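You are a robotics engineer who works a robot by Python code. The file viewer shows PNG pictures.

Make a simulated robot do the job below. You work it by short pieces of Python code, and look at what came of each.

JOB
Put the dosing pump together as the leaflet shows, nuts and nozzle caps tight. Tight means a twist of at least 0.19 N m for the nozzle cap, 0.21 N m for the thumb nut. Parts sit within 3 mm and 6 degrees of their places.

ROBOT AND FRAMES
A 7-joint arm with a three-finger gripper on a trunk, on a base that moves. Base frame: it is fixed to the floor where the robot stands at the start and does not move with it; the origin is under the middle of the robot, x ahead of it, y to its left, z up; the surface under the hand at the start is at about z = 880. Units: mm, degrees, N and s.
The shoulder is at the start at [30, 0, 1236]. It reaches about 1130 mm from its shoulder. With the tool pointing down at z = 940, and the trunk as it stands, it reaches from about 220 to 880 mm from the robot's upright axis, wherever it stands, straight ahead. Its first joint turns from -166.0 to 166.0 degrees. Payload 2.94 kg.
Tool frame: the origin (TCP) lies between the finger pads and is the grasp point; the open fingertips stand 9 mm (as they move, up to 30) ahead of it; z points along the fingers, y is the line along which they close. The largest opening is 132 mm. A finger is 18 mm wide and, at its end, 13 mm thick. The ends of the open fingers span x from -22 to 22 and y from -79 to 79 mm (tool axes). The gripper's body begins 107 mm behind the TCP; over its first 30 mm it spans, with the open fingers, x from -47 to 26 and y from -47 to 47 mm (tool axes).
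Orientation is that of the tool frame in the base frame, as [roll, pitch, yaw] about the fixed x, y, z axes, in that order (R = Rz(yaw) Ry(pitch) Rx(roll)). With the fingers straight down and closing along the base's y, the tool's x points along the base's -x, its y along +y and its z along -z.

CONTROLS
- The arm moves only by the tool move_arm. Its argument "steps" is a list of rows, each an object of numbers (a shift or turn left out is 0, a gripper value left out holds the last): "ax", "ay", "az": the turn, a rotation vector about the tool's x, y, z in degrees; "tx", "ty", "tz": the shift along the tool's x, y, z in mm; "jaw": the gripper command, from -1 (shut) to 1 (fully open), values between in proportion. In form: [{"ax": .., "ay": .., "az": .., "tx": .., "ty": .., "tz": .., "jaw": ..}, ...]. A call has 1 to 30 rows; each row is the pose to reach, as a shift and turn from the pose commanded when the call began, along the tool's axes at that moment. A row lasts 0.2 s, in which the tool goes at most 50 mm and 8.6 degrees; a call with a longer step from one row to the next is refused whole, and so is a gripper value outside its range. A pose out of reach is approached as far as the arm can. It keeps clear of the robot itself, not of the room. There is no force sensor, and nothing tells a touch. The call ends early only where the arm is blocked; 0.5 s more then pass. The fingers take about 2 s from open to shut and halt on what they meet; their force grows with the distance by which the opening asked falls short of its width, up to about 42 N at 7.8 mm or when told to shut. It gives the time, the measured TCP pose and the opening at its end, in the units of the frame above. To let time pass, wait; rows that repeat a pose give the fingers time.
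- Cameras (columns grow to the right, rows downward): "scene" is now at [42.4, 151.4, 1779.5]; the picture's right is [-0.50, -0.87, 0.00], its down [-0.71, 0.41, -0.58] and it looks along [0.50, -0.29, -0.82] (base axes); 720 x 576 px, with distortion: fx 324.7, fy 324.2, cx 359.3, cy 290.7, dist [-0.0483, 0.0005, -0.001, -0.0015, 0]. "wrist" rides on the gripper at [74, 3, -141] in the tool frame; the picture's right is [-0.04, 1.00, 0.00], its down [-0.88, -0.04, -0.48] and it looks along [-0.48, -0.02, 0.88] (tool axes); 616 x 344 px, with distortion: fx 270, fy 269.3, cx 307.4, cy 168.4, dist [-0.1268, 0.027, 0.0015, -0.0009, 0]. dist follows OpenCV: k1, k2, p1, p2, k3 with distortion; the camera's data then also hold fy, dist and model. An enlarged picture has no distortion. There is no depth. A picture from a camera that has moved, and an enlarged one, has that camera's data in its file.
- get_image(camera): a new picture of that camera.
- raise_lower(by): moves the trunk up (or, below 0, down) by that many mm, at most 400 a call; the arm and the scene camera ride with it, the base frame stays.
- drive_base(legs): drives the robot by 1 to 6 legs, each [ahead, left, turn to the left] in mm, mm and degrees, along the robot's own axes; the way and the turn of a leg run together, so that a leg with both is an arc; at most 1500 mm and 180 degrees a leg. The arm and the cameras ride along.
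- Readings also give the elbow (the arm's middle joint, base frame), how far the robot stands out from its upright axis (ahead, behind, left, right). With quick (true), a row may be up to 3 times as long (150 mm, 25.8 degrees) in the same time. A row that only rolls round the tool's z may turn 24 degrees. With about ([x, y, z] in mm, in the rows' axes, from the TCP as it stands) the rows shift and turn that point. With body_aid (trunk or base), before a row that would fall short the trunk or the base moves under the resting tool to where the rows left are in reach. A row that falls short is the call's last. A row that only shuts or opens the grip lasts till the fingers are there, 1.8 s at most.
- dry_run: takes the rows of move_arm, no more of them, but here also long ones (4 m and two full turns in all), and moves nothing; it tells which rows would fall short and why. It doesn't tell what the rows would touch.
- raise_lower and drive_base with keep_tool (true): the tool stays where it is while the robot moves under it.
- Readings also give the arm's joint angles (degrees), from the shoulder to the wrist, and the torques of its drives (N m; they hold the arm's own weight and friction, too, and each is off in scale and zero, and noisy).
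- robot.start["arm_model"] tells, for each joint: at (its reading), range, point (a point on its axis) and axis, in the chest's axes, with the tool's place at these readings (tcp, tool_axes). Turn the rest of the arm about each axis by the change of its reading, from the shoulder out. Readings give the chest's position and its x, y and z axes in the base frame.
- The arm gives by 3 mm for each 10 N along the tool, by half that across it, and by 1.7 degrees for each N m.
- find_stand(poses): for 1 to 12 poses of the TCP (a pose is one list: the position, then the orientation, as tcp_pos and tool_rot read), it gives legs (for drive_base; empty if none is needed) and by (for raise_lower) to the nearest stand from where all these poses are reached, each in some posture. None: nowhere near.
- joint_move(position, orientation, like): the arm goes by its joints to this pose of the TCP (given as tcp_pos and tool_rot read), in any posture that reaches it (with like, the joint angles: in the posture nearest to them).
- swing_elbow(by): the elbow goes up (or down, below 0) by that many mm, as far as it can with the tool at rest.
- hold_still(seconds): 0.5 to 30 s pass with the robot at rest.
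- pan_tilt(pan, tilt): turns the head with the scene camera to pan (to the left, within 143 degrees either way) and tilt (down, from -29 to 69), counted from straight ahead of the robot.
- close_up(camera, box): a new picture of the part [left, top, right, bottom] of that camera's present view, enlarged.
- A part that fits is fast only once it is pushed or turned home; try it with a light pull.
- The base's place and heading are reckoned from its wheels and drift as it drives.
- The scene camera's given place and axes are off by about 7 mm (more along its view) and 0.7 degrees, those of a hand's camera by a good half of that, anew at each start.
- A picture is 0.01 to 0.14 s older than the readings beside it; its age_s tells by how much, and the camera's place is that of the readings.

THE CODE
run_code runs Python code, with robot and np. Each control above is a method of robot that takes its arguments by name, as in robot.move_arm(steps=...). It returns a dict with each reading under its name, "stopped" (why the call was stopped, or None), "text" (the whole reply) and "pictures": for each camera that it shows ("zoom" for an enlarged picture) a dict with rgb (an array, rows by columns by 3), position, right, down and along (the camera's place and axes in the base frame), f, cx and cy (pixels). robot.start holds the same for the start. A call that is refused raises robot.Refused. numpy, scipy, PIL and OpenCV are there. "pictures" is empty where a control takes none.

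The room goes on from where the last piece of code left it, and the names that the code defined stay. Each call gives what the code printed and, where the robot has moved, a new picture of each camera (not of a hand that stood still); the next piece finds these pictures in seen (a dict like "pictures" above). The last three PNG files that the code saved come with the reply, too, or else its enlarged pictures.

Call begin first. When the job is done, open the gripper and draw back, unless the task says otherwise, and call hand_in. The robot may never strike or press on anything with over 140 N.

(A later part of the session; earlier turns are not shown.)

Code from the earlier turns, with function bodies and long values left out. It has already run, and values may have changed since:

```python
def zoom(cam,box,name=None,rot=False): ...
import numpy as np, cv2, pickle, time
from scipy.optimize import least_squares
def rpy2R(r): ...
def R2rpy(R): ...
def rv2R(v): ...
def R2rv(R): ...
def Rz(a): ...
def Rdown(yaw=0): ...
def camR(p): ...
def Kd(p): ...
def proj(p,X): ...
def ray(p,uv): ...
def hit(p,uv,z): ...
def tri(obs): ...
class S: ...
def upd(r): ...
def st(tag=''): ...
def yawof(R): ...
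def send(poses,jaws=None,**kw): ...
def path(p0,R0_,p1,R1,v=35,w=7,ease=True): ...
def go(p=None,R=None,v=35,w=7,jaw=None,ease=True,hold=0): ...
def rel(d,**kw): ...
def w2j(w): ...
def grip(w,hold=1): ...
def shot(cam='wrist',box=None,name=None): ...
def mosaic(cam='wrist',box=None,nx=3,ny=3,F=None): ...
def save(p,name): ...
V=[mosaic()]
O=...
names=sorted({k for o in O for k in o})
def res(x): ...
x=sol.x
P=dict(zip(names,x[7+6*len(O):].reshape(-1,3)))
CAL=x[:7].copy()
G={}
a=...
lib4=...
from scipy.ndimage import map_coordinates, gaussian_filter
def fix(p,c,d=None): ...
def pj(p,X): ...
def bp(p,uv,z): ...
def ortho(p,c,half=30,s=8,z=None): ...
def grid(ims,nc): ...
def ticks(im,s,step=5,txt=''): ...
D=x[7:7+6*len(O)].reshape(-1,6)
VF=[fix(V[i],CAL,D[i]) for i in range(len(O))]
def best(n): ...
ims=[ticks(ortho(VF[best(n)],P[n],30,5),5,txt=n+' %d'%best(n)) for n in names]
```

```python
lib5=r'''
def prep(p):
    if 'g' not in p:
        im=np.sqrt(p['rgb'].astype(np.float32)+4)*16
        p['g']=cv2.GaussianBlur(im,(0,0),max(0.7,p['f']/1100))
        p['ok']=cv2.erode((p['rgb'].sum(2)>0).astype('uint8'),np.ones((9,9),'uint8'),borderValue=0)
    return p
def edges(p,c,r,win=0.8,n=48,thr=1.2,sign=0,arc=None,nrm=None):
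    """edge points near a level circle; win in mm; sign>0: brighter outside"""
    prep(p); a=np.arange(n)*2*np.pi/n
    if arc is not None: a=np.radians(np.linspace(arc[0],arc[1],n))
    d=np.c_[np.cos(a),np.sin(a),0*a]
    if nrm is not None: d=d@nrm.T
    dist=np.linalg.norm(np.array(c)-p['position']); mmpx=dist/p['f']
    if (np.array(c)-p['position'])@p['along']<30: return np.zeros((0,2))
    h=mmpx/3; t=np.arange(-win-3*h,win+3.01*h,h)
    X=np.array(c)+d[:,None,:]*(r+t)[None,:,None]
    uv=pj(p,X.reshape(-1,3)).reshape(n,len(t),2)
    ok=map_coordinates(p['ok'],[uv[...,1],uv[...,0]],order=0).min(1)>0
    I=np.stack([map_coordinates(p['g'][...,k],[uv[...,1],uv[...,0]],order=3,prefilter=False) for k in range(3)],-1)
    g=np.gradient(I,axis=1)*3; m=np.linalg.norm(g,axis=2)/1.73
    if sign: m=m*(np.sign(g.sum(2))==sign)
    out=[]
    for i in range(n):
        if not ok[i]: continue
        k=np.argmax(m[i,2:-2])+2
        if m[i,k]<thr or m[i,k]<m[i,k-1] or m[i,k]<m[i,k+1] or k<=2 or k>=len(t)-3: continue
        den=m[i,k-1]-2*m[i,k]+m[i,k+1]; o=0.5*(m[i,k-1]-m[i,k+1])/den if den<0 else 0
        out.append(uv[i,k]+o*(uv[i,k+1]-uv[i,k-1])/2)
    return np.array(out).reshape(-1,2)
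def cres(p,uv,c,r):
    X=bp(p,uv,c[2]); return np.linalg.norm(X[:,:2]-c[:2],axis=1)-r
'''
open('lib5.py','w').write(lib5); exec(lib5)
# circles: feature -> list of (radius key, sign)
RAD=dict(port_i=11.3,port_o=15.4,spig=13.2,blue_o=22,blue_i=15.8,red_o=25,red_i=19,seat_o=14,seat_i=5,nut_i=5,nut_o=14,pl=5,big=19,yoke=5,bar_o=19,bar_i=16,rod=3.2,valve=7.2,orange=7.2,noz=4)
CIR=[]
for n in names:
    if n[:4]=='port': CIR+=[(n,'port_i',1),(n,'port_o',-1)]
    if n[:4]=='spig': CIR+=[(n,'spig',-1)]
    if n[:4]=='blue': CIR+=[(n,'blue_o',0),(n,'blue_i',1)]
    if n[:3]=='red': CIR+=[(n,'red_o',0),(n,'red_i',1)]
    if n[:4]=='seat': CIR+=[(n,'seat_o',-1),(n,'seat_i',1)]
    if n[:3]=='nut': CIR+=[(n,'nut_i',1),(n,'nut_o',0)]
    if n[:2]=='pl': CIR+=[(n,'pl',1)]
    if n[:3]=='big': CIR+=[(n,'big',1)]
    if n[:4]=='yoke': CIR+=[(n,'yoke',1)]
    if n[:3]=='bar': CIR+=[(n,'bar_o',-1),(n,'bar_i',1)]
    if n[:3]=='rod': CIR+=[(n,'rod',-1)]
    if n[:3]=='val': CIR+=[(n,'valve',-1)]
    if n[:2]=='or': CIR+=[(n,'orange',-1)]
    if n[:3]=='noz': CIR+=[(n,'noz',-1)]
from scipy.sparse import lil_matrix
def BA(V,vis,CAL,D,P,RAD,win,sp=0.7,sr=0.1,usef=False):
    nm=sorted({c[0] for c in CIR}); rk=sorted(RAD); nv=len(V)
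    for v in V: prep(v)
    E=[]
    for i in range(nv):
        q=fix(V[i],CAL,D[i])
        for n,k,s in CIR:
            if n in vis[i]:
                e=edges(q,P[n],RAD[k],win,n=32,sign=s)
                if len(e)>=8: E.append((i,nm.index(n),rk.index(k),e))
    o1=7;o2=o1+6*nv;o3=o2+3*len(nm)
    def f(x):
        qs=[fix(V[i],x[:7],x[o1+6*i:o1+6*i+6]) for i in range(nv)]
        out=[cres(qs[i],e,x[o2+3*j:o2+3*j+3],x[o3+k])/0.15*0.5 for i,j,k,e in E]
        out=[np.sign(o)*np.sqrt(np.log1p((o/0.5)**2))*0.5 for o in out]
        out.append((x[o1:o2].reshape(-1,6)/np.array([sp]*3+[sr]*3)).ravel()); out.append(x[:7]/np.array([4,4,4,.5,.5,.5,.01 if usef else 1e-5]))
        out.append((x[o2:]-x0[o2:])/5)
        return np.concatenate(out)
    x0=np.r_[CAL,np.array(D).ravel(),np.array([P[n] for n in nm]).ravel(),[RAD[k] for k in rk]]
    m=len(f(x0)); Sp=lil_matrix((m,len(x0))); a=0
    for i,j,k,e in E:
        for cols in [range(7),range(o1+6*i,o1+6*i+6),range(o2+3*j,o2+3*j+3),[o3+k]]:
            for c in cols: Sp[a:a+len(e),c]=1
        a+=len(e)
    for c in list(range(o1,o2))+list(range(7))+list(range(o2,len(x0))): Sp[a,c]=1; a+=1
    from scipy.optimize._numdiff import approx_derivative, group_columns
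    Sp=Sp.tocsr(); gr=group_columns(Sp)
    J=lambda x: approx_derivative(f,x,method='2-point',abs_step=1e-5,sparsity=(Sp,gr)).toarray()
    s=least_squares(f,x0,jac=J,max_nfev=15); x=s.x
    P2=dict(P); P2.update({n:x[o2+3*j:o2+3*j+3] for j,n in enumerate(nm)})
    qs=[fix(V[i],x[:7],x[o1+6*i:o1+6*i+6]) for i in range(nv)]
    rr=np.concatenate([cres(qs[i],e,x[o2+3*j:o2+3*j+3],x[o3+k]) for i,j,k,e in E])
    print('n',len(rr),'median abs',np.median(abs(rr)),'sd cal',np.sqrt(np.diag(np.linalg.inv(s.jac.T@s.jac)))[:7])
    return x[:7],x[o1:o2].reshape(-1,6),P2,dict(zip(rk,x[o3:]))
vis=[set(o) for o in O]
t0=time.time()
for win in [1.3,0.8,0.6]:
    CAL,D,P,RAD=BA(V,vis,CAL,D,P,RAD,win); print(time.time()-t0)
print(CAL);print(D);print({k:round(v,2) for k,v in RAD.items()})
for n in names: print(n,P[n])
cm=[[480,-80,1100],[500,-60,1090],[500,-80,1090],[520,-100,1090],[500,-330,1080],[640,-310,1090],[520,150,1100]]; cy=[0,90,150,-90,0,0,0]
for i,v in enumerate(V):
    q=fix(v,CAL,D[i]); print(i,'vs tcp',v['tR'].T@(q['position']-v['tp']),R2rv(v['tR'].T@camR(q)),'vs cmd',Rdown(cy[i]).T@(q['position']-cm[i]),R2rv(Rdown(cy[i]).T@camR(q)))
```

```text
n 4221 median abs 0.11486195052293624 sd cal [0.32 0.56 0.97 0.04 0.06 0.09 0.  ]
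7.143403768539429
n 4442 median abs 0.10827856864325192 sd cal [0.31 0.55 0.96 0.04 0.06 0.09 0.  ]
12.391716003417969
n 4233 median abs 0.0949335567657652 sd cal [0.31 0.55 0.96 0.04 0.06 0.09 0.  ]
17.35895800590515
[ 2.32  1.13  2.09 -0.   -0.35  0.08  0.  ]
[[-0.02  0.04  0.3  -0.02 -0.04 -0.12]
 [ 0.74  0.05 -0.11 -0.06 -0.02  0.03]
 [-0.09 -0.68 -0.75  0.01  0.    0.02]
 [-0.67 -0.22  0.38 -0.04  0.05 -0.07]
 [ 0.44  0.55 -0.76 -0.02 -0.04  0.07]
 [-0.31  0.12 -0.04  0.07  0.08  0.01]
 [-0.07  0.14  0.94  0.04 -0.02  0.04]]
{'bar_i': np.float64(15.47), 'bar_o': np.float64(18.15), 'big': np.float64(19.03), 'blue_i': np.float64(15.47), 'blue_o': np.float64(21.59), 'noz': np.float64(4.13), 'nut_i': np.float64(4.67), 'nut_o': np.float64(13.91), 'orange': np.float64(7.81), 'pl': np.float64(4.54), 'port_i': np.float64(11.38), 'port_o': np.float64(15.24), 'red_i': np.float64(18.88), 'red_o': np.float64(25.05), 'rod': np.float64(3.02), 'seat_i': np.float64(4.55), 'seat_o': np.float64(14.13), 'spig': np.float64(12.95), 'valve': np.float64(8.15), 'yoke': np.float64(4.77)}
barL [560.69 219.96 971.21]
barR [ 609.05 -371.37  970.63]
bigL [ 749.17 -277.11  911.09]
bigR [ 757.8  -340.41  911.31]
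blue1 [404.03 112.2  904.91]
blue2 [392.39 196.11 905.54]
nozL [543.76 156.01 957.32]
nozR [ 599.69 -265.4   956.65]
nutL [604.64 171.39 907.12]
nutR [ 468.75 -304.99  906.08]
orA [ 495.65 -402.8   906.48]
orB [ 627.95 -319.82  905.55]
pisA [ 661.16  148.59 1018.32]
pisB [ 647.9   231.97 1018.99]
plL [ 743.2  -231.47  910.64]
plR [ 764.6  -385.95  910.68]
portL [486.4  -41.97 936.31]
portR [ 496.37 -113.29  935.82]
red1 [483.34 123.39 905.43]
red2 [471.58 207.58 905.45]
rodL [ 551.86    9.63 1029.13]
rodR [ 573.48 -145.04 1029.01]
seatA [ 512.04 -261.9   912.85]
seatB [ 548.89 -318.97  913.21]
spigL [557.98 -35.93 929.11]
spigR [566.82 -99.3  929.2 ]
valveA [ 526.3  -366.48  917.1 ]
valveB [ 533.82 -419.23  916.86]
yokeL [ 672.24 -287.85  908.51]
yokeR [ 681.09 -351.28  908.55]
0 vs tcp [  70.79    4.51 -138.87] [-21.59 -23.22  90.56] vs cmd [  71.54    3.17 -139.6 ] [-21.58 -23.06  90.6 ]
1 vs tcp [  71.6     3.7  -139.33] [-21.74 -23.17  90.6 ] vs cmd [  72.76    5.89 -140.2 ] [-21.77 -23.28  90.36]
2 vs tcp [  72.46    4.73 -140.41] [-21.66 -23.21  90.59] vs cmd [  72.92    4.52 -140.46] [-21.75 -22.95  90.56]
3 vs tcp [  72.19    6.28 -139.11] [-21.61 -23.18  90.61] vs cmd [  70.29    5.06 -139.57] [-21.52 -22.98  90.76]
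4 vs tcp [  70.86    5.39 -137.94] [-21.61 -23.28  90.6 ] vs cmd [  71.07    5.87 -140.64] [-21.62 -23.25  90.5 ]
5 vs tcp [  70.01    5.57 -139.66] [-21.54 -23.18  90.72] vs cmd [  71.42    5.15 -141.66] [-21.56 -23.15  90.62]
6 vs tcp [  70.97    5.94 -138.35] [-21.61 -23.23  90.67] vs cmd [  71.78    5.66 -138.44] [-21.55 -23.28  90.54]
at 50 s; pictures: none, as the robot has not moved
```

```python
lib6=r'''
def loc(p,marks=None,wins=(2.0,0.9,0.6),verbose=False,sp=0.7,sr=0.08):
    """camera pose refined on known circles; returns the corrected picture"""
    marks=marks or MARKS; d=np.zeros(6); prep(p)
    for win in wins:
        q=fix(p,CAL,d); E=[]
        for n,k,s in marks:
            e=edges(q,P[n],RAD[k],win,n=40,sign=s)
            if len(e)>=10: E.append((n,k,e))
        if not E: q['nmark']=0; q['d']=d; return q
        def f(d):
            q=fix(p,CAL,d); o=np.concatenate([cres(q,e,P[n],RAD[k]) for n,k,e in E])/0.3*(0.6/win)**0.7
            return np.r_[np.sign(o)*np.sqrt(np.log1p((o/0.5)**2))*0.5,d/np.array([sp]*3+[sr]*3)]
        d=least_squares(f,d).x
    q=fix(p,CAL,d); q['d']=d; q['nmark']=len(E)
    q['fit']={n+':'+k:(len(e),round(float(np.median(abs(cres(q,e,P[n],RAD[k])))),2)) for n,k,e in E}
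    if verbose: print('loc d',d,q['fit'])
    return q
def toolpose(q):
    R=camR(q)@TCR.T; return q['position']-R@TCP_,R
def campred(p=None,R=None):
    p=S.cp if p is None else p; R=S.cR if R is None else R
    Rc=R@TCR
    return dict(position=p+R@TCP_,right=Rc[:,0],down=Rc[:,1],along=Rc[:,2],f=270.,fy=269.3,cx=307.4,cy=168.4,dist=np.array([-0.1268,0.027,0.0015,-0.0009,0.]))
def boxfor(pts,m=20,cam=None,W=616,H=344,minw=103):
    cam=cam or campred(); uv=proj(cam,pts); dist=np.linalg.norm(np.atleast_2d(pts)-cam['position'],axis=1)
    mm=(m*cam['f']/dist)[:,None]
    a=np.maximum((uv-mm).min(0),0); b=np.minimum((uv+mm).max(0),[W,H])
    w=min(W,max(b[0]-a[0],(b[1]-a[1])*W/H,minw)); h=w*H/W; c=(a+b)/2
    c=np.clip(c,[w/2,h/2],[W-w/2,H-h/2])
    return [c[0]-w/2,c[1]-h/2,c[0]+w/2,c[1]+h/2]
'''
open('lib6.py','w').write(lib6); exec(lib6)
TCP_=np.array([71.5,5.15,-139.6]); TCR=rv2R([-21.62,-23.2,90.6])
BASEM=[c for c in CIR if c[0][:4] in('port','spig') or c[0][:3]=='rod']; MARKS=BASEM
YB=np.degrees(np.arctan2(*(P['rodL']-P['rodR'])[[0,1]]*[-1,1])); print('base yaw',YB)
go([545,-67,1075],Rdown(YB),jaw=w2j(110),hold=1); st()
def meas(tag=''):
    q=loc(shot('wrist',boxfor([P[n] for n in('portL','portR','spigL','spigR')],22)))
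    tp,tR=toolpose(q); print(tag,'true-cmd',tp-S.cp,R2rv(tR@S.cR.T),'read-cmd',S.p-S.cp,'d',q['d'],q['nmark']); return q
q=meas('start'); print(q['fit']); save(q,'a.png')
upd(robot.hold_still(seconds=1)); meas('still')
go(); meas('zero')
go(); meas('zero')
for d in [(1,0,0),(1,0,0),(-1,0,0),(0,1,0),(0,1,0),(0,-1,0),(0,0,1),(0,0,-1),(0,0,-5)]:
    rel(d); meas(str(d))
```

```text
base yaw 7.958032700543178
 p [ 542.3  -66.9 1076.3] cmd [ 545.  -67. 1075.] d [-2.7  0.1  1.3] rot err [-0.   -0.   -0.26] yaw 7.7 w 110.5 t 51.8
start true-cmd [-1.01  0.55 -0.29] [ 0.03 -0.01 -0.17] read-cmd [-2.7  0.1  1.3] d [ 1.38  0.1  -0.8   0.   -0.09  0.03] 6
{'portL:port_i': (35, 0.09), 'portL:port_o': (40, 0.02), 'portR:port_i': (28, 0.04), 'portR:port_o': (40, 0.04), 'spigL:spig': (40, 0.15), 'spigR:spig': (40, 0.12)}
still true-cmd [-0.46  0.72 -0.77] [-0.02 -0.02 -0.17] read-cmd [-2.2 -0.5 -0.7] d [ 0.39  0.1   0.41  0.   -0.04  0.01] 6
zero true-cmd [-0.54  0.73 -0.7 ] [-0.02 -0.03 -0.17] read-cmd [-2.3 -0.4 -0.6] d [ 0.39  0.11  0.47  0.   -0.05  0.  ] 6
zero true-cmd [-0.52  0.72 -0.73] [-0.02 -0.02 -0.18] read-cmd [-2.3 -0.5 -0.6] d [ 0.41  0.1   0.44  0.   -0.05  0.01] 6
(1, 0, 0) true-cmd [-0.81  0.48 -0.14] [-0.06 -0.05 -0.15] read-cmd [-0.7 -0.1  2.1] d [-0.05 -0.57 -0.1  -0.04 -0.   -0.02] 6
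(1, 0, 0) true-cmd [-0.35  0.68 -0.53] [-0.05  0.03 -0.19] read-cmd [-0.6 -1.  -0.8] d [ 0.42 -0.15 -1.48 -0.01 -0.02  0.04] 6
(-1, 0, 0) true-cmd [ 0.06  0.01 -1.14] [-0.01  0.08 -0.16] read-cmd [0.3 0.  1.3] d [-0.35  0.45 -1.04  0.03  0.02 -0.  ] 6
(0, 1, 0) true-cmd [-0.49  0.4  -0.74] [-0.07  0.03 -0.15] read-cmd [-1.8  0.3  0.4] d [ 0.98 -0.84 -0.7  -0.05 -0.06 -0.06] 6
(0, 1, 0) true-cmd [-0.27  0.37 -0.33] [-0.03  0.07 -0.19] read-cmd [-1.1  0.8  0.7] d [-0.11 -0.21 -1.24 -0.01  0.01  0.06] 6
(0, -1, 0) true-cmd [-0.86 -0.54  0.28] [-0.02  0.02 -0.17] read-cmd [-0.6 -1.1  1.3] d [-0.13  0.25 -0.2   0.01 -0.01  0.03] 6
(0, 0, 1) true-cmd [-0.49  0.13 -0.01] [ 0.    0.02 -0.15] read-cmd [-0.8 -0.3  1.4] d [ 0.75  1.02 -1.68  0.07 -0.04 -0.03] 6
(0, 0, -1) true-cmd [-0.55  0.11 -0.99] [ 0.06  0.05 -0.18] read-cmd [-2.2  0.3  0.1] d [ 0.26 -0.01  1.06 -0.02 -0.05  0.03] 6
(0, 0, -5) true-cmd [-0.16  1.28 -0.4 ] [ 0.02  0.06 -0.16] read-cmd [-0.9  1.2  0.8] d [ 0.47  0.06 -0.73 -0.   -0.03 -0.01] 6
at 58 s; pictures: scene, wrist, a.png
```

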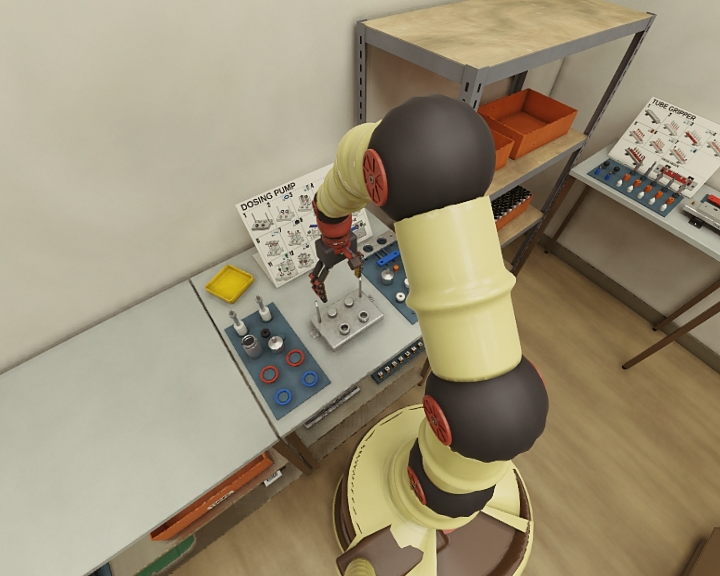

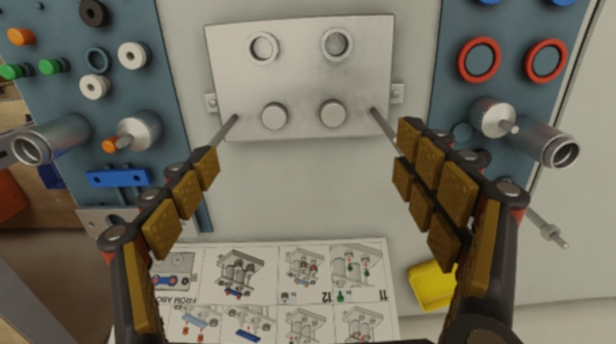

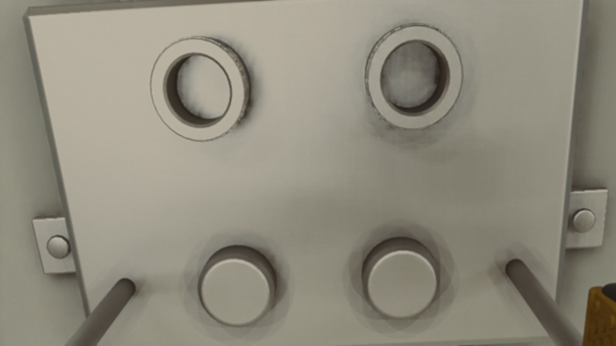

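```python
go([380,-67,1120],Rdown(YB),jaw=w2j(110),hold=1)
go([470,350,1120],Rdown(YB),jaw=w2j(110),hold=1)
def toolview(p):
    q=dict(p); q.update(position=TCP_.copy(),right=TCR[:,0],down=TCR[:,1],along=TCR[:,2]); return q
def sideview(p,x,y0=-80,y1=80,z0=-70,z1=45,s=5):
    q=toolview(p); ys=np.arange(y0*s,y1*s+1)/s; zs=np.arange(z0*s,z1*s+1)/s
    Y,Z=np.meshgrid(ys,zs); uv=pj(q,np.c_[np.full(Y.size,x),Y.ravel(),Z.ravel()]).astype(np.float32).reshape(*Y.shape,2)
    im=cv2.remap(p['rgb'].astype('uint8'),uv[...,0],uv[...,1],cv2.INTER_CUBIC)
    im=np.clip(im*1.3,0,255).astype('uint8')
    for z in range(z0,z1+1):
        if z%10==0: cv2.line(im,(0,(z-z0)*s),(im.shape[1],(z-z0)*s),(255,0,255),1); cv2.putText(im,str(z),(0,(z-z0)*s-2),0,0.4,(255,255,0),1)
    for y in range(y0,y1+1):
        if y%10==0: cv2.line(im,((y-y0)*s,0),((y-y0)*s,im.shape[0]),(0,255,255),1); cv2.putText(im,str(y),((y-y0)*s+2,12),0,0.4,(255,255,0),1)
    return im
F={}
for w in [100,70,50,30,15]:
    grip(w); upd(robot.hold_still(seconds=0.8))
    F[w]=(shot('wrist',[200,105,320,172]),shot('wrist',[295,100,415,167]),shot('wrist',[120,90,500,302]),S.w); print(S.w)
save(grid([F[w][k]['rgb'] for w in F for k in (0,1)],2),'a.png')
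save(grid([np.hstack([sideview(F[w][2],9,-80,0),sideview(F[w][2],22,0,80)]) for w in [70,50,30,15]],2),'b.png')
```

```text
100.1
70.4
50.2
30.5
15.1
at 74 s; pictures: scene, wrist, a.png, b.png
```

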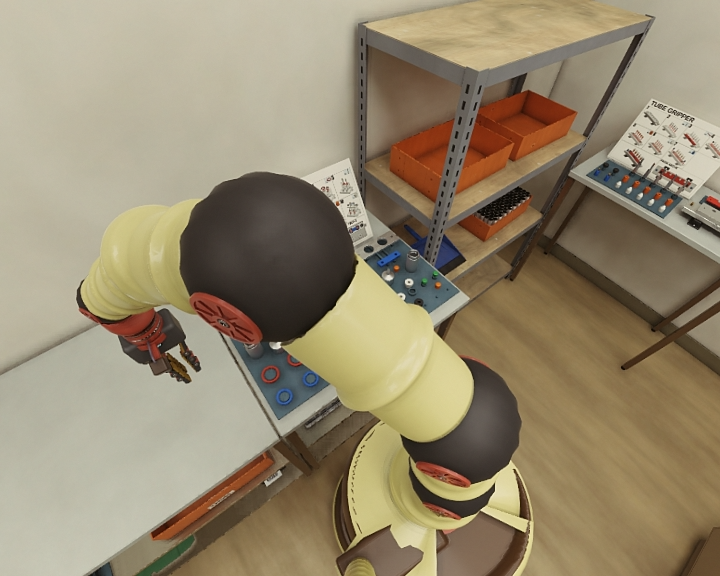

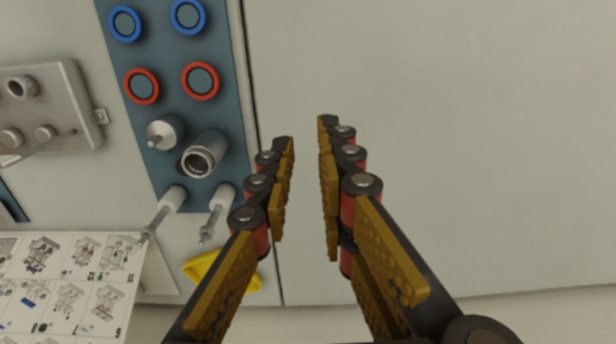

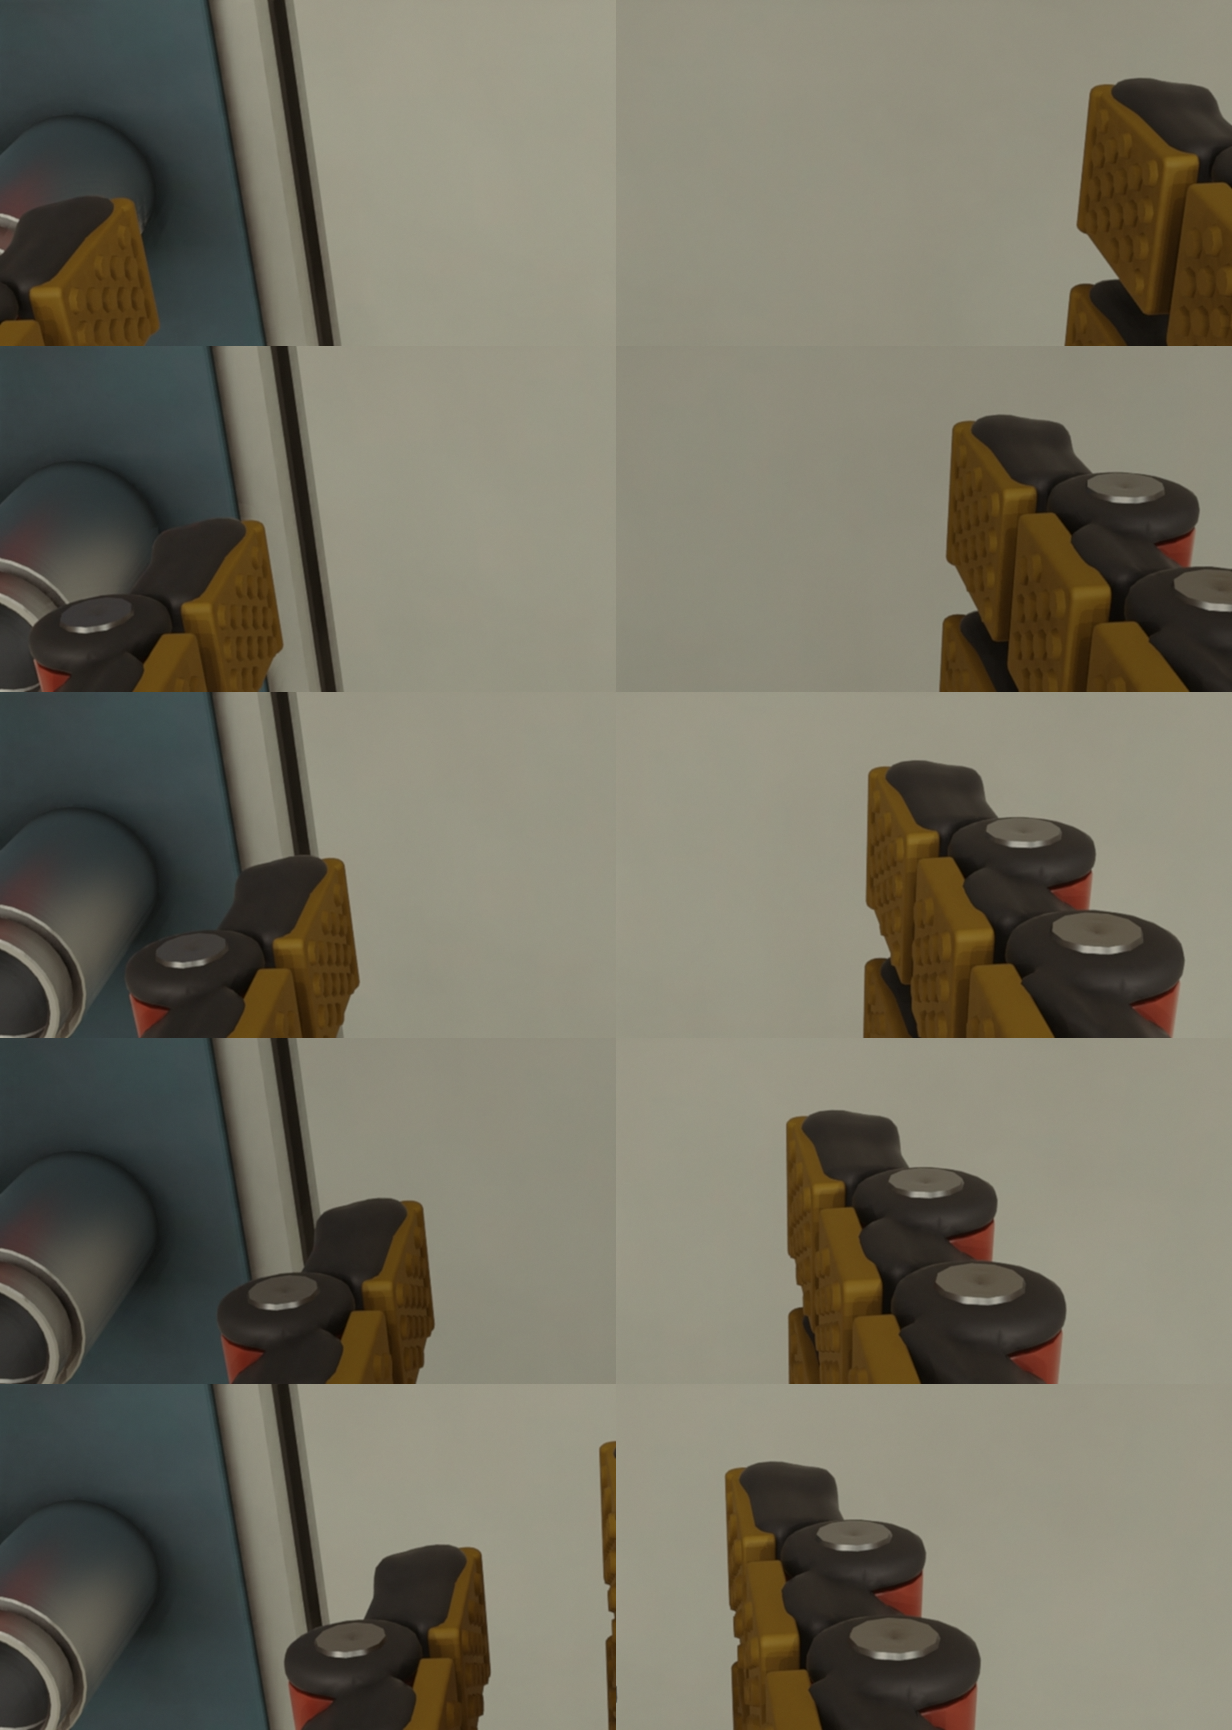

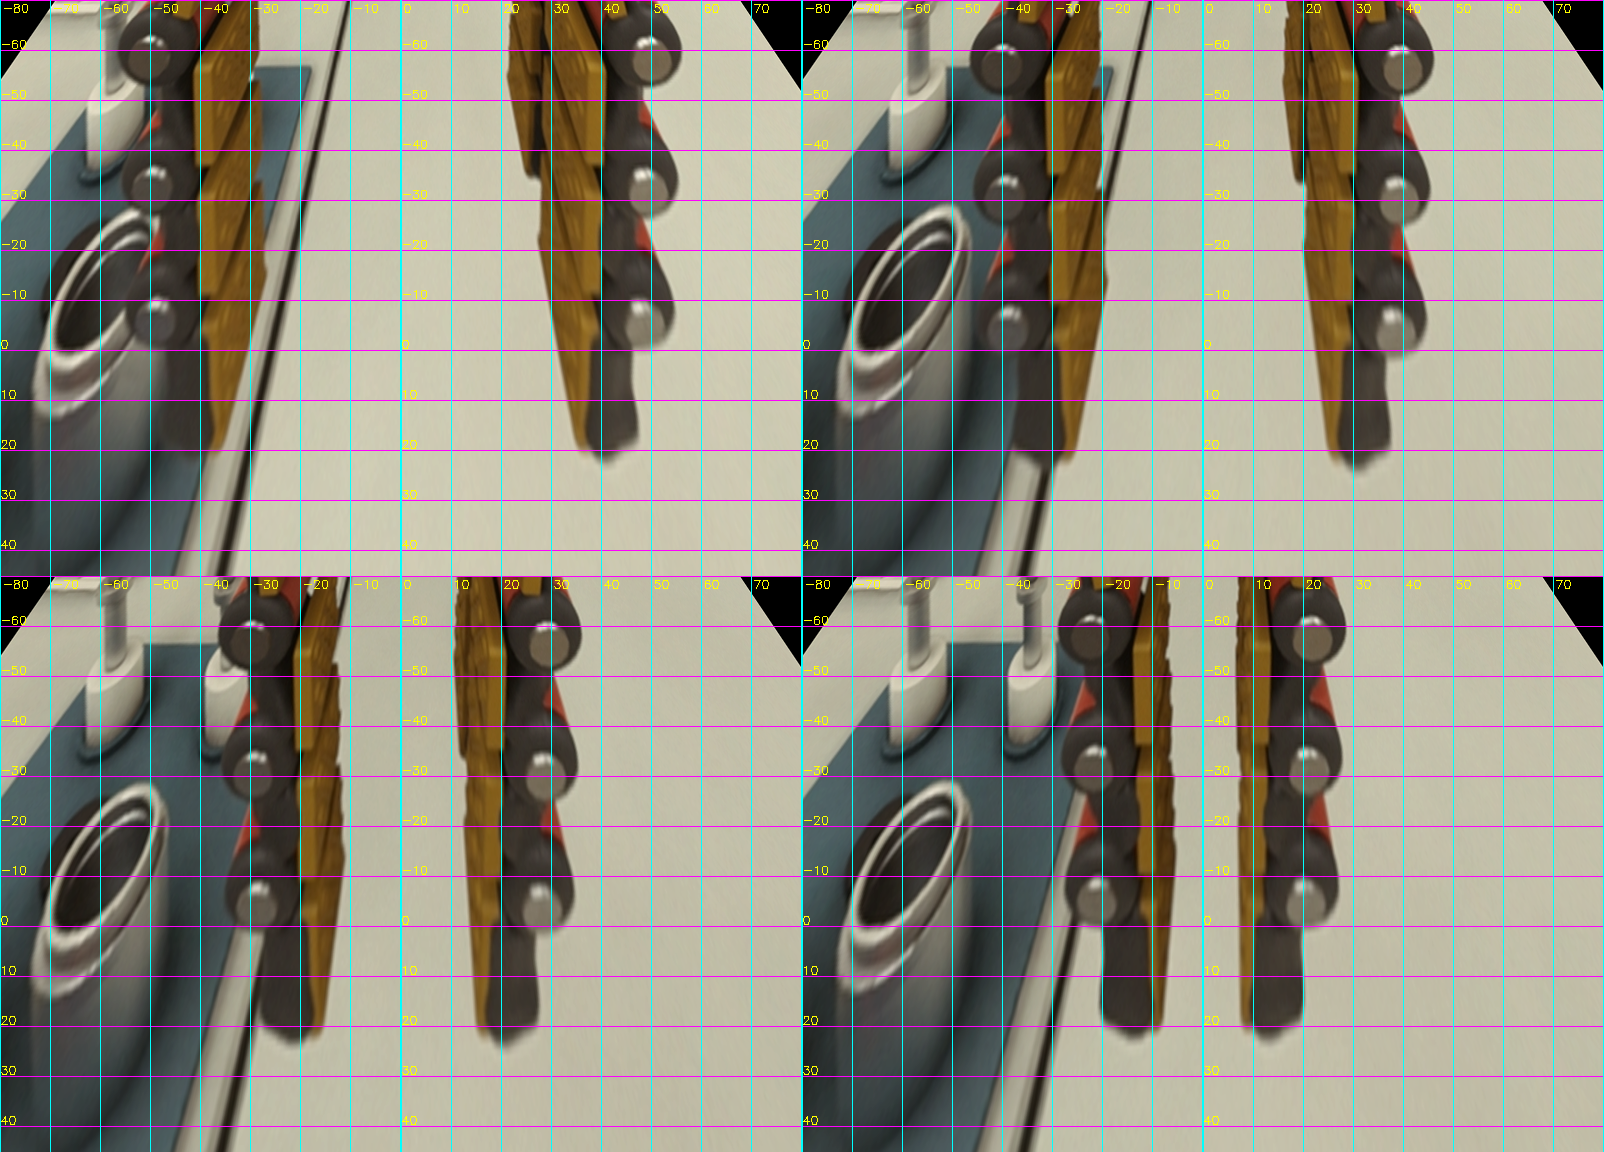

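```python
ws=[100,70,50,30,15]
Rr=[(476,88),(337,78),(252,77),(171,81),(110,87)]; Ll=[(133,201),(263,177),(343,169),(422,166),(481,166)]
def onx(p,uv,X):
    q=toolview(p); v=ray(q,uv)[0]; return q['position']+v*(X-q['position'][0])/v[0]
for X in [21,22,23]:
    a=np.array([onx(F[w][1],u,X) for w,u in zip(ws,Rr)]); print('R',X,a[:,1]-np.array([F[w][3] for w in ws])/2,a[:,2])
for X in [8,9,10]:
    a=np.array([onx(F[w][0],u,X) for w,u in zip(ws,Ll)]); print('L',X,a[:,1]+np.array([F[w][3] for w in ws])/2,a[:,2])
VF=[fix(V[i],CAL,D[i]) for i in range(len(O))]
def T(*obs):
    X,e=tri([(VF[i],uv) for i,uv in obs]); return X,np.round(e,1)
print('matR corner near-left',T((0,(527,166)),(3,(713,535)),(4,(1049,85))))
print('matR corner near-right',T((0,(134,251)),(3,(795,766)),(4,(580,186))))
print('matL corner',T((0,(1181,20)),(1,(1088,488)),(2,(789,579))))
print('matL far',T((1,(556,569)),(2,(275,127)),(6,(823,580))))
print('table corner',T((0,(76,170)),(3,(750,772)),(4,(534,91))))
print('base top corner',T((0,(1066,230)),(1,(959,435)),(2,(771,466)),(6,(559,159))))
print('base top corner',T((0,(683,304)),(2,(1066,226)),(3,(801,444)),(4,(1209,241)),(6,(188,241))))
print('leaflet bl',T((0,(1108,670)),(5,(1538,465)),(6,(783,638))))
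print('leaflet br',T((0,(564,739)),(4,(877,730)),(5,(839,570))))
print('leaflet 10',T((4,(910,880)),(5,(866,719))))
print('post',T((4,(551,598)),(5,(359,424))), T((4,(511,652)),(5,(259,481))))
```

```text
R 21 [0.8  0.38 0.3  0.09 0.17] [15.78 22.12 24.1  23.97 22.65]
R 22 [-0.1  -0.23 -0.1  -0.11  0.12] [12.7  18.92 20.86 20.73 19.43]
R 23 [-1.01 -0.83 -0.5  -0.31  0.06] [ 9.62 15.72 17.62 17.49 16.22]
L 8 [-0.94 -0.72 -0.75 -0.37 -0.42] [15.47 21.66 23.24 23.09 22.2 ]
L 9 [-0.06 -0.08 -0.26 -0.04 -0.21] [13.03 19.12 20.67 20.53 19.65]
L 10 [ 0.82  0.57  0.23  0.29 -0.  ] [10.59 16.58 18.11 17.97 17.1 ]
matR corner near-left (array([ 415.4 , -246.06,  888.14]), array([0.5, 0.6, 0.2]))
matR corner near-right (array([ 445.17, -462.04,  888.89]), array([0.7, 0.4, 0.4]))
matL corner (array([371.2 ,  63.47, 887.57]), array([0.1, 0.7, 0.6]))
matL far (array([711.04, 110.65, 888.5 ]), array([0.8, 0.2, 0.6]))
table corner (array([ 406.55, -475.39,  882.59]), array([0.5, 0.7, 0.2]))
base top corner (array([453.21,  13.36, 912.96]), array([0.6, 0.5, 1. , 0.4]))
base top corner (array([ 479.85, -175.15,  912.63]), array([0.9, 1.1, 0.8, 0.4, 0.6]))
leaflet bl (array([759.83,  78.94, 890.51]), array([0.7, 0.4, 0.3]))
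leaflet br (array([ 818.5 , -337.53,  888.1 ]), array([0.4, 0.1, 0.4]))
leaflet 10 (array([ 858.71, -319.64,  974.71]), array([1.6, 1.6]))
post (array([ 669.89, -537.4 ,  936.19]), array([22.8, 22.8])) (array([ 665.04, -532.31,  993.29]), array([26.7, 26.7]))
at 74 s; pictures: none, as the robot has not moved
```

```python
go([470,150,1130],Rdown(YB),jaw=w2j(120))
Rb=Rdown(YB); VT=[]; CM=[]
for p,R in [([520,-10,1100],Rb@rv2R([-25,0,0])),([520,-130,1100],Rb@rv2R([25,0,0])),([560,-67,1100],Rb@rv2R([0,25,0])),([440,-80,1090],Rb@rv2R([0,-20,0]))]:
    print('tool z',R[:,2])
    cam=campred(np.array(p),R); print(proj(cam,[P['portL'],P['spigR']]))
```

```text
tool z [-0.06  0.42 -0.91]
[[212.17  71.14]
 [161.04 148.21]]
tool z [ 0.06 -0.42 -0.91]
[[467.58  83.69]
 [391.07 141.05]]
tool z [-0.42 -0.06 -0.91]
[[337.3   97.58]
 [283.29 160.14]]
tool z [ 0.34  0.05 -0.94]
[[335.25  91.62]
 [282.08 137.75]]
at 76 s; pictures: scene, wrist
```

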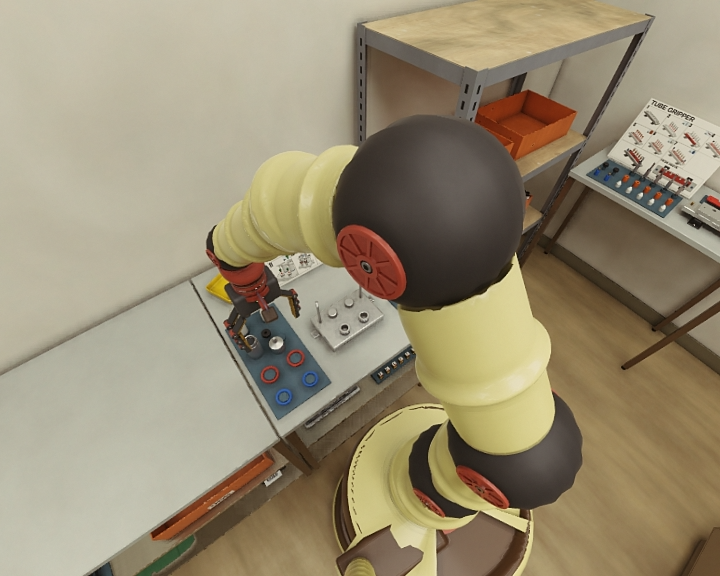

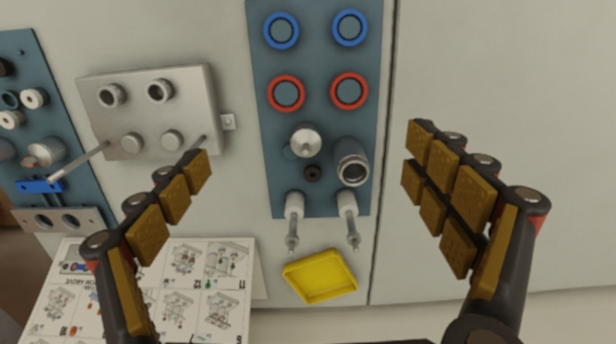

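```python
for p,R in [([540,-130,1110],Rb@rv2R([-25,0,0])),([530,0,1110],Rb@rv2R([25,0,0])),([560,-67,1100],Rb@rv2R([0,25,0])),([440,-80,1095],Rb@rv2R([0,-20,0]))]:
    go(p,R,hold=2); upd(robot.hold_still(seconds=0.6))
    v=shot('wrist',boxfor([P[n] for n in('portL','portR','spigL','spigR')],30)); VT.append(v); CM.append((np.array(p,float),R))
    q=loc(v,wins=(4,2.0,0.9,0.6),sp=4,sr=0.1); tp,tR=toolpose(q); print('true-cmd',tp-S.cp,R2rv(tR@S.cR.T),'read-cmd',S.p-S.cp,'d',q['d'],q['fit'])
    v['d0']=q['d']
save(grid([v['rgb'] for v in VT],2),'a.png')
```

```text
true-cmd [-0.29  2.21  1.32] [ 0.18 -0.08 -0.19] read-cmd [-0.7  0.3  1.1] d [-0.7   1.98 -0.75  0.03  0.02 -0.06] {'portL:port_i': (30, 0.26), 'portL:port_o': (40, 0.06), 'portR:port_i': (28, 0.04), 'portR:port_o': (38, 0.05), 'rodL:rod': (21, 0.1), 'spigL:spig': (40, 0.1), 'spigR:spig': (40, 0.1)}
true-cmd [-0.15 -2.42 -0.26] [ 0.03 -0.15 -0.16] read-cmd [-1.1 -1.4  0.8] d [ 0.26 -2.35 -0.58  0.02 -0.02  0.08] {'portL:port_i': (27, 0.07), 'portL:port_o': (40, 0.06), 'portR:port_i': (21, 0.32), 'portR:port_o': (40, 0.13), 'rodR:rod': (20, 0.04), 'spigL:spig': (40, 0.05), 'spigR:spig': (38, 0.07)}
true-cmd [-2.81 -0.45 -0.24] [ 0.08 -0.01 -0.02] read-cmd [-0.5  1.   0.4] d [-1.71 -1.67  1.97  0.04 -0.05 -0.06] {'portL:port_i': (33, 0.1), 'portL:port_o': (40, 0.06), 'portR:port_i': (25, 0.04), 'portR:port_o': (40, 0.05), 'rodL:rod': (39, 0.06), 'rodR:rod': (40, 0.02), 'spigL:spig': (40, 0.09), 'spigR:spig': (40, 0.04)}
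true-cmd [ 2.2  -1.01  0.1 ] [-0.04  0.22 -0.13] read-cmd [-0.7 -1.5  1.8] d [ 1.58  0.27 -1.3   0.09  0.06 -0.09] {'portL:port_i': (24, 0.06), 'portL:port_o': (31, 0.09), 'portR:port_i': (20, 0.14), 'portR:port_o': (40, 0.15), 'spigL:spig': (40, 0.19), 'spigR:spig': (39, 0.12)}
at 92 s; pictures: scene, wrist, a.png
```

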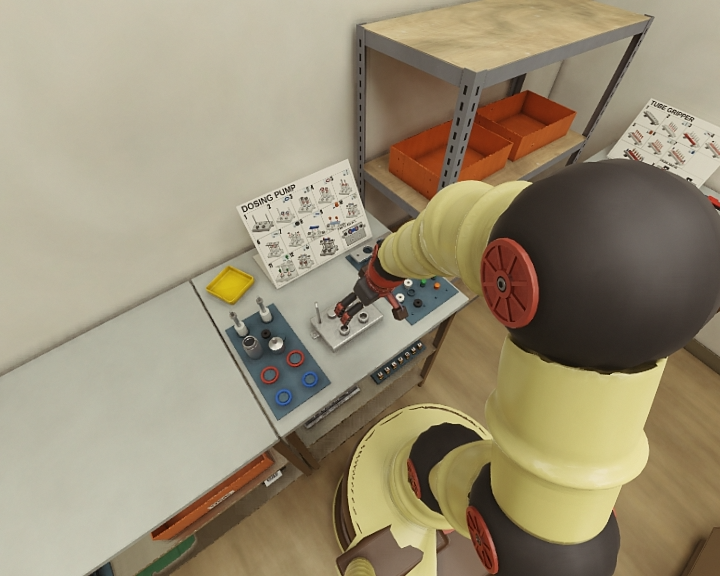

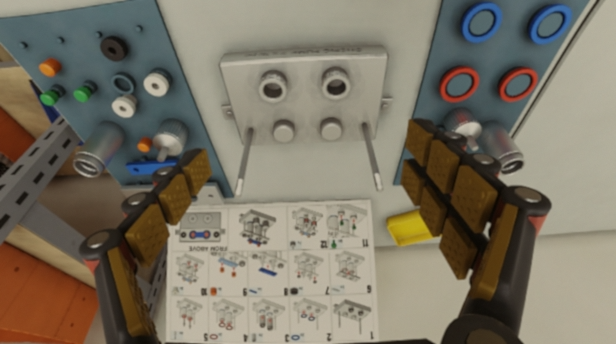

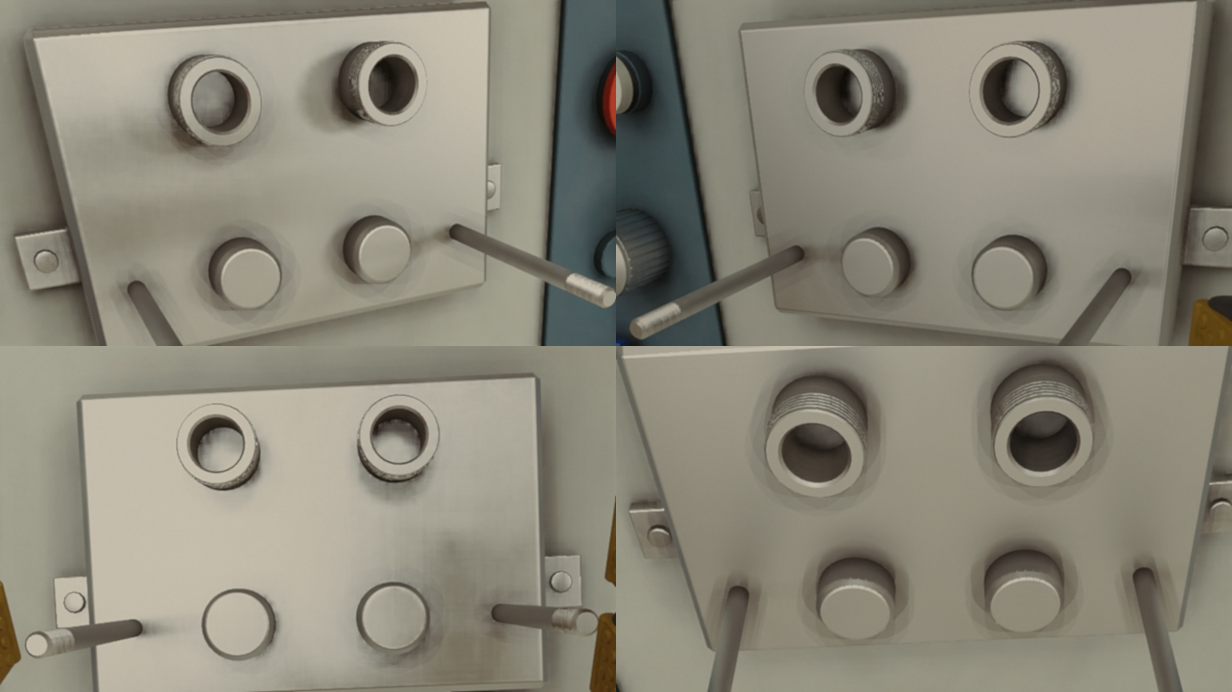

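```python
dz=6.0
dc=TCR.T@np.array([0,0,dz])
D2=list(D)+[v['d0']-np.r_[R[:,2]*dz+[0,0,dz],0,0,0] for v,(p,R) in zip(VT,CM)]
CAL=CAL.copy(); CAL[:3]+=dc
P={k:v-[0,0,dz] for k,v in P.items()}
VA=V+VT; vis=[set(o) for o in O]+[{'portL','portR','spigL','spigR','rodL','rodR'}]*4
D=np.array(D2)
for win in [0.8,0.6]:
    CAL,D,P,RAD=BA(VA,vis,CAL,D,P,RAD,win,sp=0.6,sr=0.06)
print(CAL);print(D);print({k:round(float(v),2) for k,v in RAD.items()})
for n in names: print(n,P[n])
CMA=[(np.array(p,float),Rdown(y)) for p,y in zip(cm,cy)]+CM
A=[]
for i,v in enumerate(VA):
    q=fix(v,CAL,D[i]); p,R=CMA[i]; A.append(np.r_[R.T@(q['position']-p),R2rv(R.T@camR(q)),v['tR'].T@(q['position']-v['tp']),R2rv(v['tR'].T@camR(q))])
A=np.array(A); print(A); print(A.mean(0),A.std(0))
```

```text
n 5180 median abs 0.09673168894525142 sd cal [0.25 0.38 0.67 0.03 0.04 0.06 0.  ]
n 5019 median abs 0.08905253313209016 sd cal [0.25 0.38 0.67 0.03 0.04 0.06 0.  ]
[ 2.26 -1.21  5.96 -0.   -0.36  0.1   0.  ]
[[ 0.05  0.09  0.45 -0.01 -0.04 -0.1 ]
 [ 0.61  0.24 -0.01 -0.05 -0.02  0.04]
 [-0.36 -0.59 -0.62  0.01  0.    0.03]
 [-0.71 -0.39  0.51 -0.04  0.05 -0.05]
 [ 0.48  0.55 -0.57 -0.03 -0.04  0.06]
 [-0.26  0.17  0.14  0.04  0.06  0.01]
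 [-0.    0.49  1.06  0.03 -0.02  0.06]
 [-0.23  0.28 -0.91 -0.    0.03 -0.02]
 [ 0.19 -0.07 -0.8   0.01 -0.    0.06]
 [ 0.36 -0.98  1.54 -0.01 -0.04 -0.05]
 [-0.12  0.23 -0.96  0.02  0.07 -0.02]]
{'bar_i': 15.48, 'bar_o': 18.17, 'big': 19.06, 'blue_i': 15.49, 'blue_o': 21.6, 'noz': 4.14, 'nut_i': 4.68, 'nut_o': 13.92, 'orange': 8.0, 'pl': 4.54, 'port_i': 11.39, 'port_o': 15.26, 'red_i': 18.89, 'red_o': 25.06, 'rod': 3.01, 'seat_i': 4.55, 'seat_o': 14.14, 'spig': 12.99, 'valve': 8.46, 'yoke': 4.78}
barL [560.63 220.3  966.58]
barR [ 609.04 -371.59  966.01]
bigL [ 749.42 -277.26  906.33]
bigR [ 758.08 -340.65  906.51]
blue1 [403.82 112.45 900.15]
blue2 [392.16 196.5  900.74]
nozL [543.71 156.31 952.64]
nozR [ 599.68 -265.5   952.05]
nutL [604.65 171.7  902.4 ]
nutR [ 468.61 -305.11  901.46]
orA [ 495.63 -402.67  902.38]
orB [ 627.99 -320.    901.09]
pisA [ 661.16  148.59 1012.32]
pisB [ 647.9   231.97 1012.99]
plL [ 743.43 -231.56  905.88]
plR [ 764.86 -386.27  905.92]
portL [486.3  -41.86 931.55]
portR [ 496.3  -113.29  931.46]
red1 [483.22 123.64 900.74]
red2 [471.43 207.88 900.93]
rodL [ 551.8     9.78 1024.53]
rodR [ 573.45 -145.03 1024.46]
seatA [ 511.95 -261.97  908.26]
seatB [ 548.83 -319.12  908.56]
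spigL [557.92 -35.86 924.49]
spigR [566.8  -99.28 924.5 ]
valveA [ 526.28 -367.03  912.44]
valveB [ 533.93 -419.08  912.79]
yokeL [ 672.32 -288.    903.81]
yokeR [ 681.19 -351.51  903.83]
[[  71.7     3.18 -135.23  -21.59  -23.06   90.59   70.94    4.51 -134.5   -21.59  -23.21   90.55]
 [  72.77    5.97 -135.78  -21.77  -23.28   90.36   71.62    3.78 -134.91  -21.74  -23.17   90.59]
 [  72.86    4.54 -136.07  -21.75  -22.95   90.56   72.4     4.74 -136.03  -21.66  -23.21   90.59]
 [  70.37    4.98 -135.18  -21.52  -22.98   90.76   72.25    6.19 -134.72  -21.61  -23.18   90.61]
 [  71.25    5.82 -136.3   -21.61  -23.26   90.52   71.04    5.34 -133.6   -21.6   -23.28   90.62]
 [  71.59    5.14 -137.32  -21.55  -23.19   90.63   70.18    5.56 -135.32  -21.54  -23.21   90.72]
 [  71.93    5.95 -134.04  -21.55  -23.28   90.54   71.12    6.24 -133.95  -21.61  -23.23   90.66]
 [  71.88    5.78 -135.72  -21.83  -23.24   90.72   70.87    5.07 -135.07  -21.64  -23.17   90.62]
 [  72.12    5.43 -134.51  -21.62  -23.29   90.82   70.91    6.31 -134.3   -21.76  -23.16   90.58]
 [  72.12    5.22 -134.16  -21.64  -23.18   90.61   71.63    4.16 -133.95  -21.63  -23.18   90.55]
 [  70.68    4.25 -135.65  -21.35  -23.08   90.65   71.16    5.06 -133.3   -21.77  -23.13   90.61]]
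[  71.75    5.11 -135.45  -21.62  -23.16   90.62   71.28    5.18 -134.51  -21.65  -23.2    90.61] [0.73 0.82 0.93 0.13 0.12 0.12 0.62 0.81 0.76 0.07 0.04 0.05]
at 92 s; pictures: none, as the robot has not moved
```

```python
lib7=r'''
AM=robot.start['arm_model']
def jac(q=None):
    q=S.q if q is None else q; Rr=np.eye(3); t=np.zeros(3); ax=[];pt=[]
    for i in range(7):
        a=Rr@np.array(AM['axis'][i]); p=Rr@np.array(AM['point'][i])+t; ax.append(a); pt.append(p)
        Ri=rv2R(a/np.linalg.norm(a)*(q[i]-AM['at'][i])); Rr=Ri@Rr; t=Ri@(t-p)+p
    tcp=Rr@np.array(AM['tcp'])+t
    return np.array([np.r_[np.cross(a,(tcp-p)/1000),a] for a,p in zip(ax,pt)])
def tauavg(n=3):
    T=[]
    for i in range(n): upd(robot.hold_still(seconds=0.5)); T.append(S.tau)
    return np.mean(T,0)
def force(dt):
    J=jac(); w=1/np.array([1,1,1,1,.3,.3,.3])
    return -np.linalg.lstsq(J[:,:3]*w[:,None],dt*w,rcond=None)[0]
def state():
    pickle.dump(dict(P=P,RAD=RAD,CAL=CAL,TCP_=TCP_,TCR=TCR,cp=S.cp,cR=S.cR),open('state.pkl','wb'))
'''
open('lib7.py','w').write(lib7); exec(lib7)
TCP_=np.array([71.55,5.15,-135.1]); TCR=rv2R([-21.635,-23.18,90.615])
go([410,-80,1090],Rb,jaw=w2j(45)); go([410,-80,920],hold=1)
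go([410,-80,914],v=2); t0=tauavg(); st()
v=shot('wrist',name='a.png')
ref=shot('wrist',[100,60,500,283],name='b.png')
q=loc(ref,verbose=True); print(toolpose(q)[0])
```

```text
p [409.1 -80.5 917.1] cmd [410. -80. 914.] d [-0.9 -0.5  3.1] rot err [-0.1  -0.01  0.24] yaw 8.2 w 45.2 t 98.5
loc d [ 0.07  0.46 -0.58 -0.01  0.02  0.03] {'portL:port_i': (19, 0.05), 'portL:port_o': (17, 0.15), 'portR:port_i': (18, 0.07)}
[410.26 -80.32 914.2 ]
at 98 s; pictures: scene, wrist, a.png, b.png
```

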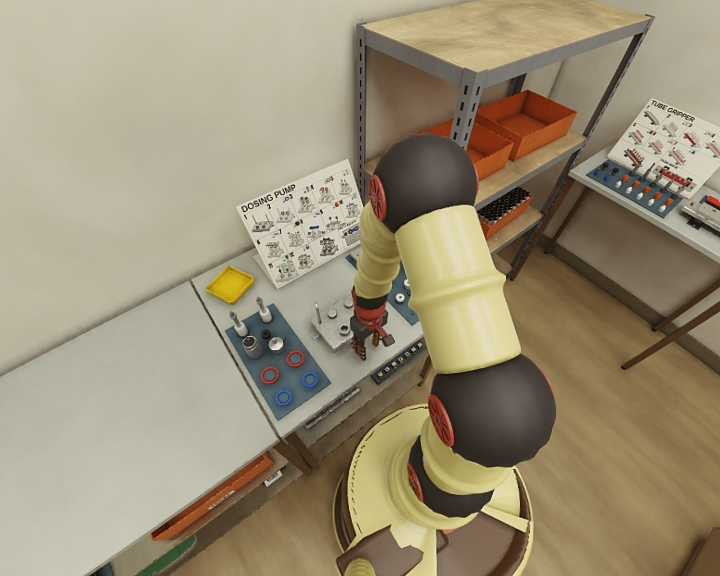

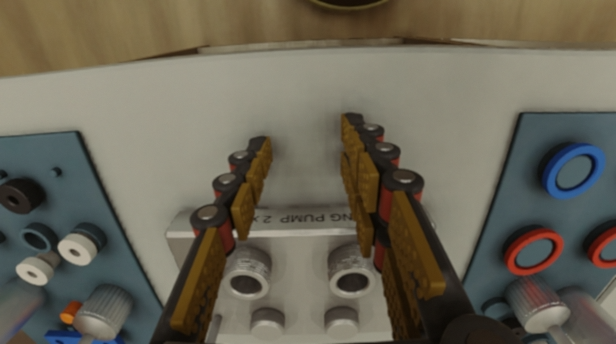

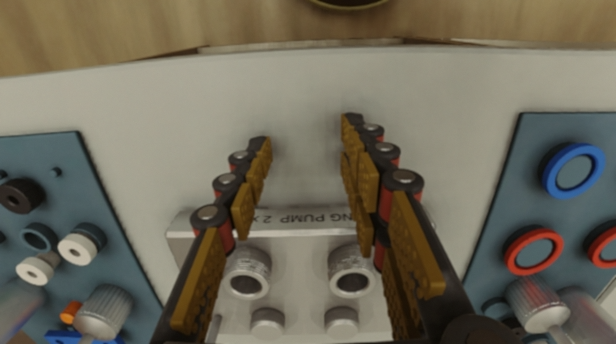

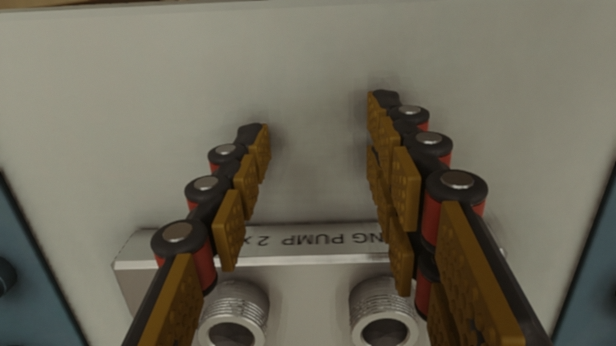

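```python
for z in np.arange(912.5,900,-1.5):
    go([410,-80,z]); t=tauavg(2); f=force(t-t0)
    q=loc(shot('wrist',[200,215,420,338])); print(z,'true',toolpose(q)[0],'read',S.p,'F',f,'dtau',t-t0,S.w,q['nmark'])
    if f[2]>9 or toolpose(q)[0][2]-z>3: break
shot('wrist',[200,80,420,203],name='a.png')
go([410,-80,930]); st()
```

```text
912.5 true [410.18 -79.94 913.69] read [409.  -80.3 913.2] F [-0.1  -0.11  0.25] dtau [-0.09  0.14 -0.07  0.11 -0.01 -0.03 -0.02] 45.2 4
911.0 true [410.21 -80.05 909.72] read [409.2 -80.3 911.1] F [ 0.02 -0.03 -0.64] dtau [ 0.03 -0.26 -0.23  0.02  0.02 -0.01 -0.01] 45.2 6
909.5 true [410.72 -79.85 908.58] read [411.2 -80.  910.3] F [ 0.12  0.07 -0.2 ] dtau [ 0.06 -0.22  0.07  0.3   0.01 -0.03 -0.01] 45.2 6
908.0 true [410.23 -80.08 908.11] read [411.3 -79.9 909.8] F [-0.14 -0.34  2.26] dtau [-0.13  0.69  0.83  0.55  0.03 -0.07 -0.02] 45.2 6
906.5 true [410.23 -80.11 908.08] read [411.3 -79.9 909.8] F [-0.58  0.47  6.73] dtau [ 0.16  2.29  1.98  0.84 -0.01 -0.22  0.01] 45.2 6
905.0 true [410.24 -80.11 908.05] read [411.3 -79.9 909.7] F [-1.21  0.37  9.4 ] dtau [ 0.03  3.24  2.41  1.07 -0.01 -0.39  0.01] 45.2 6
 p [408.5 -81.7 931. ] cmd [410. -80. 930.] d [-1.5 -1.7  1. ] rot err [-0.1  -0.01  0.14] yaw 8.1 w 45.2 t 107.9
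at 108 s; pictures: scene, wrist, a.png
```

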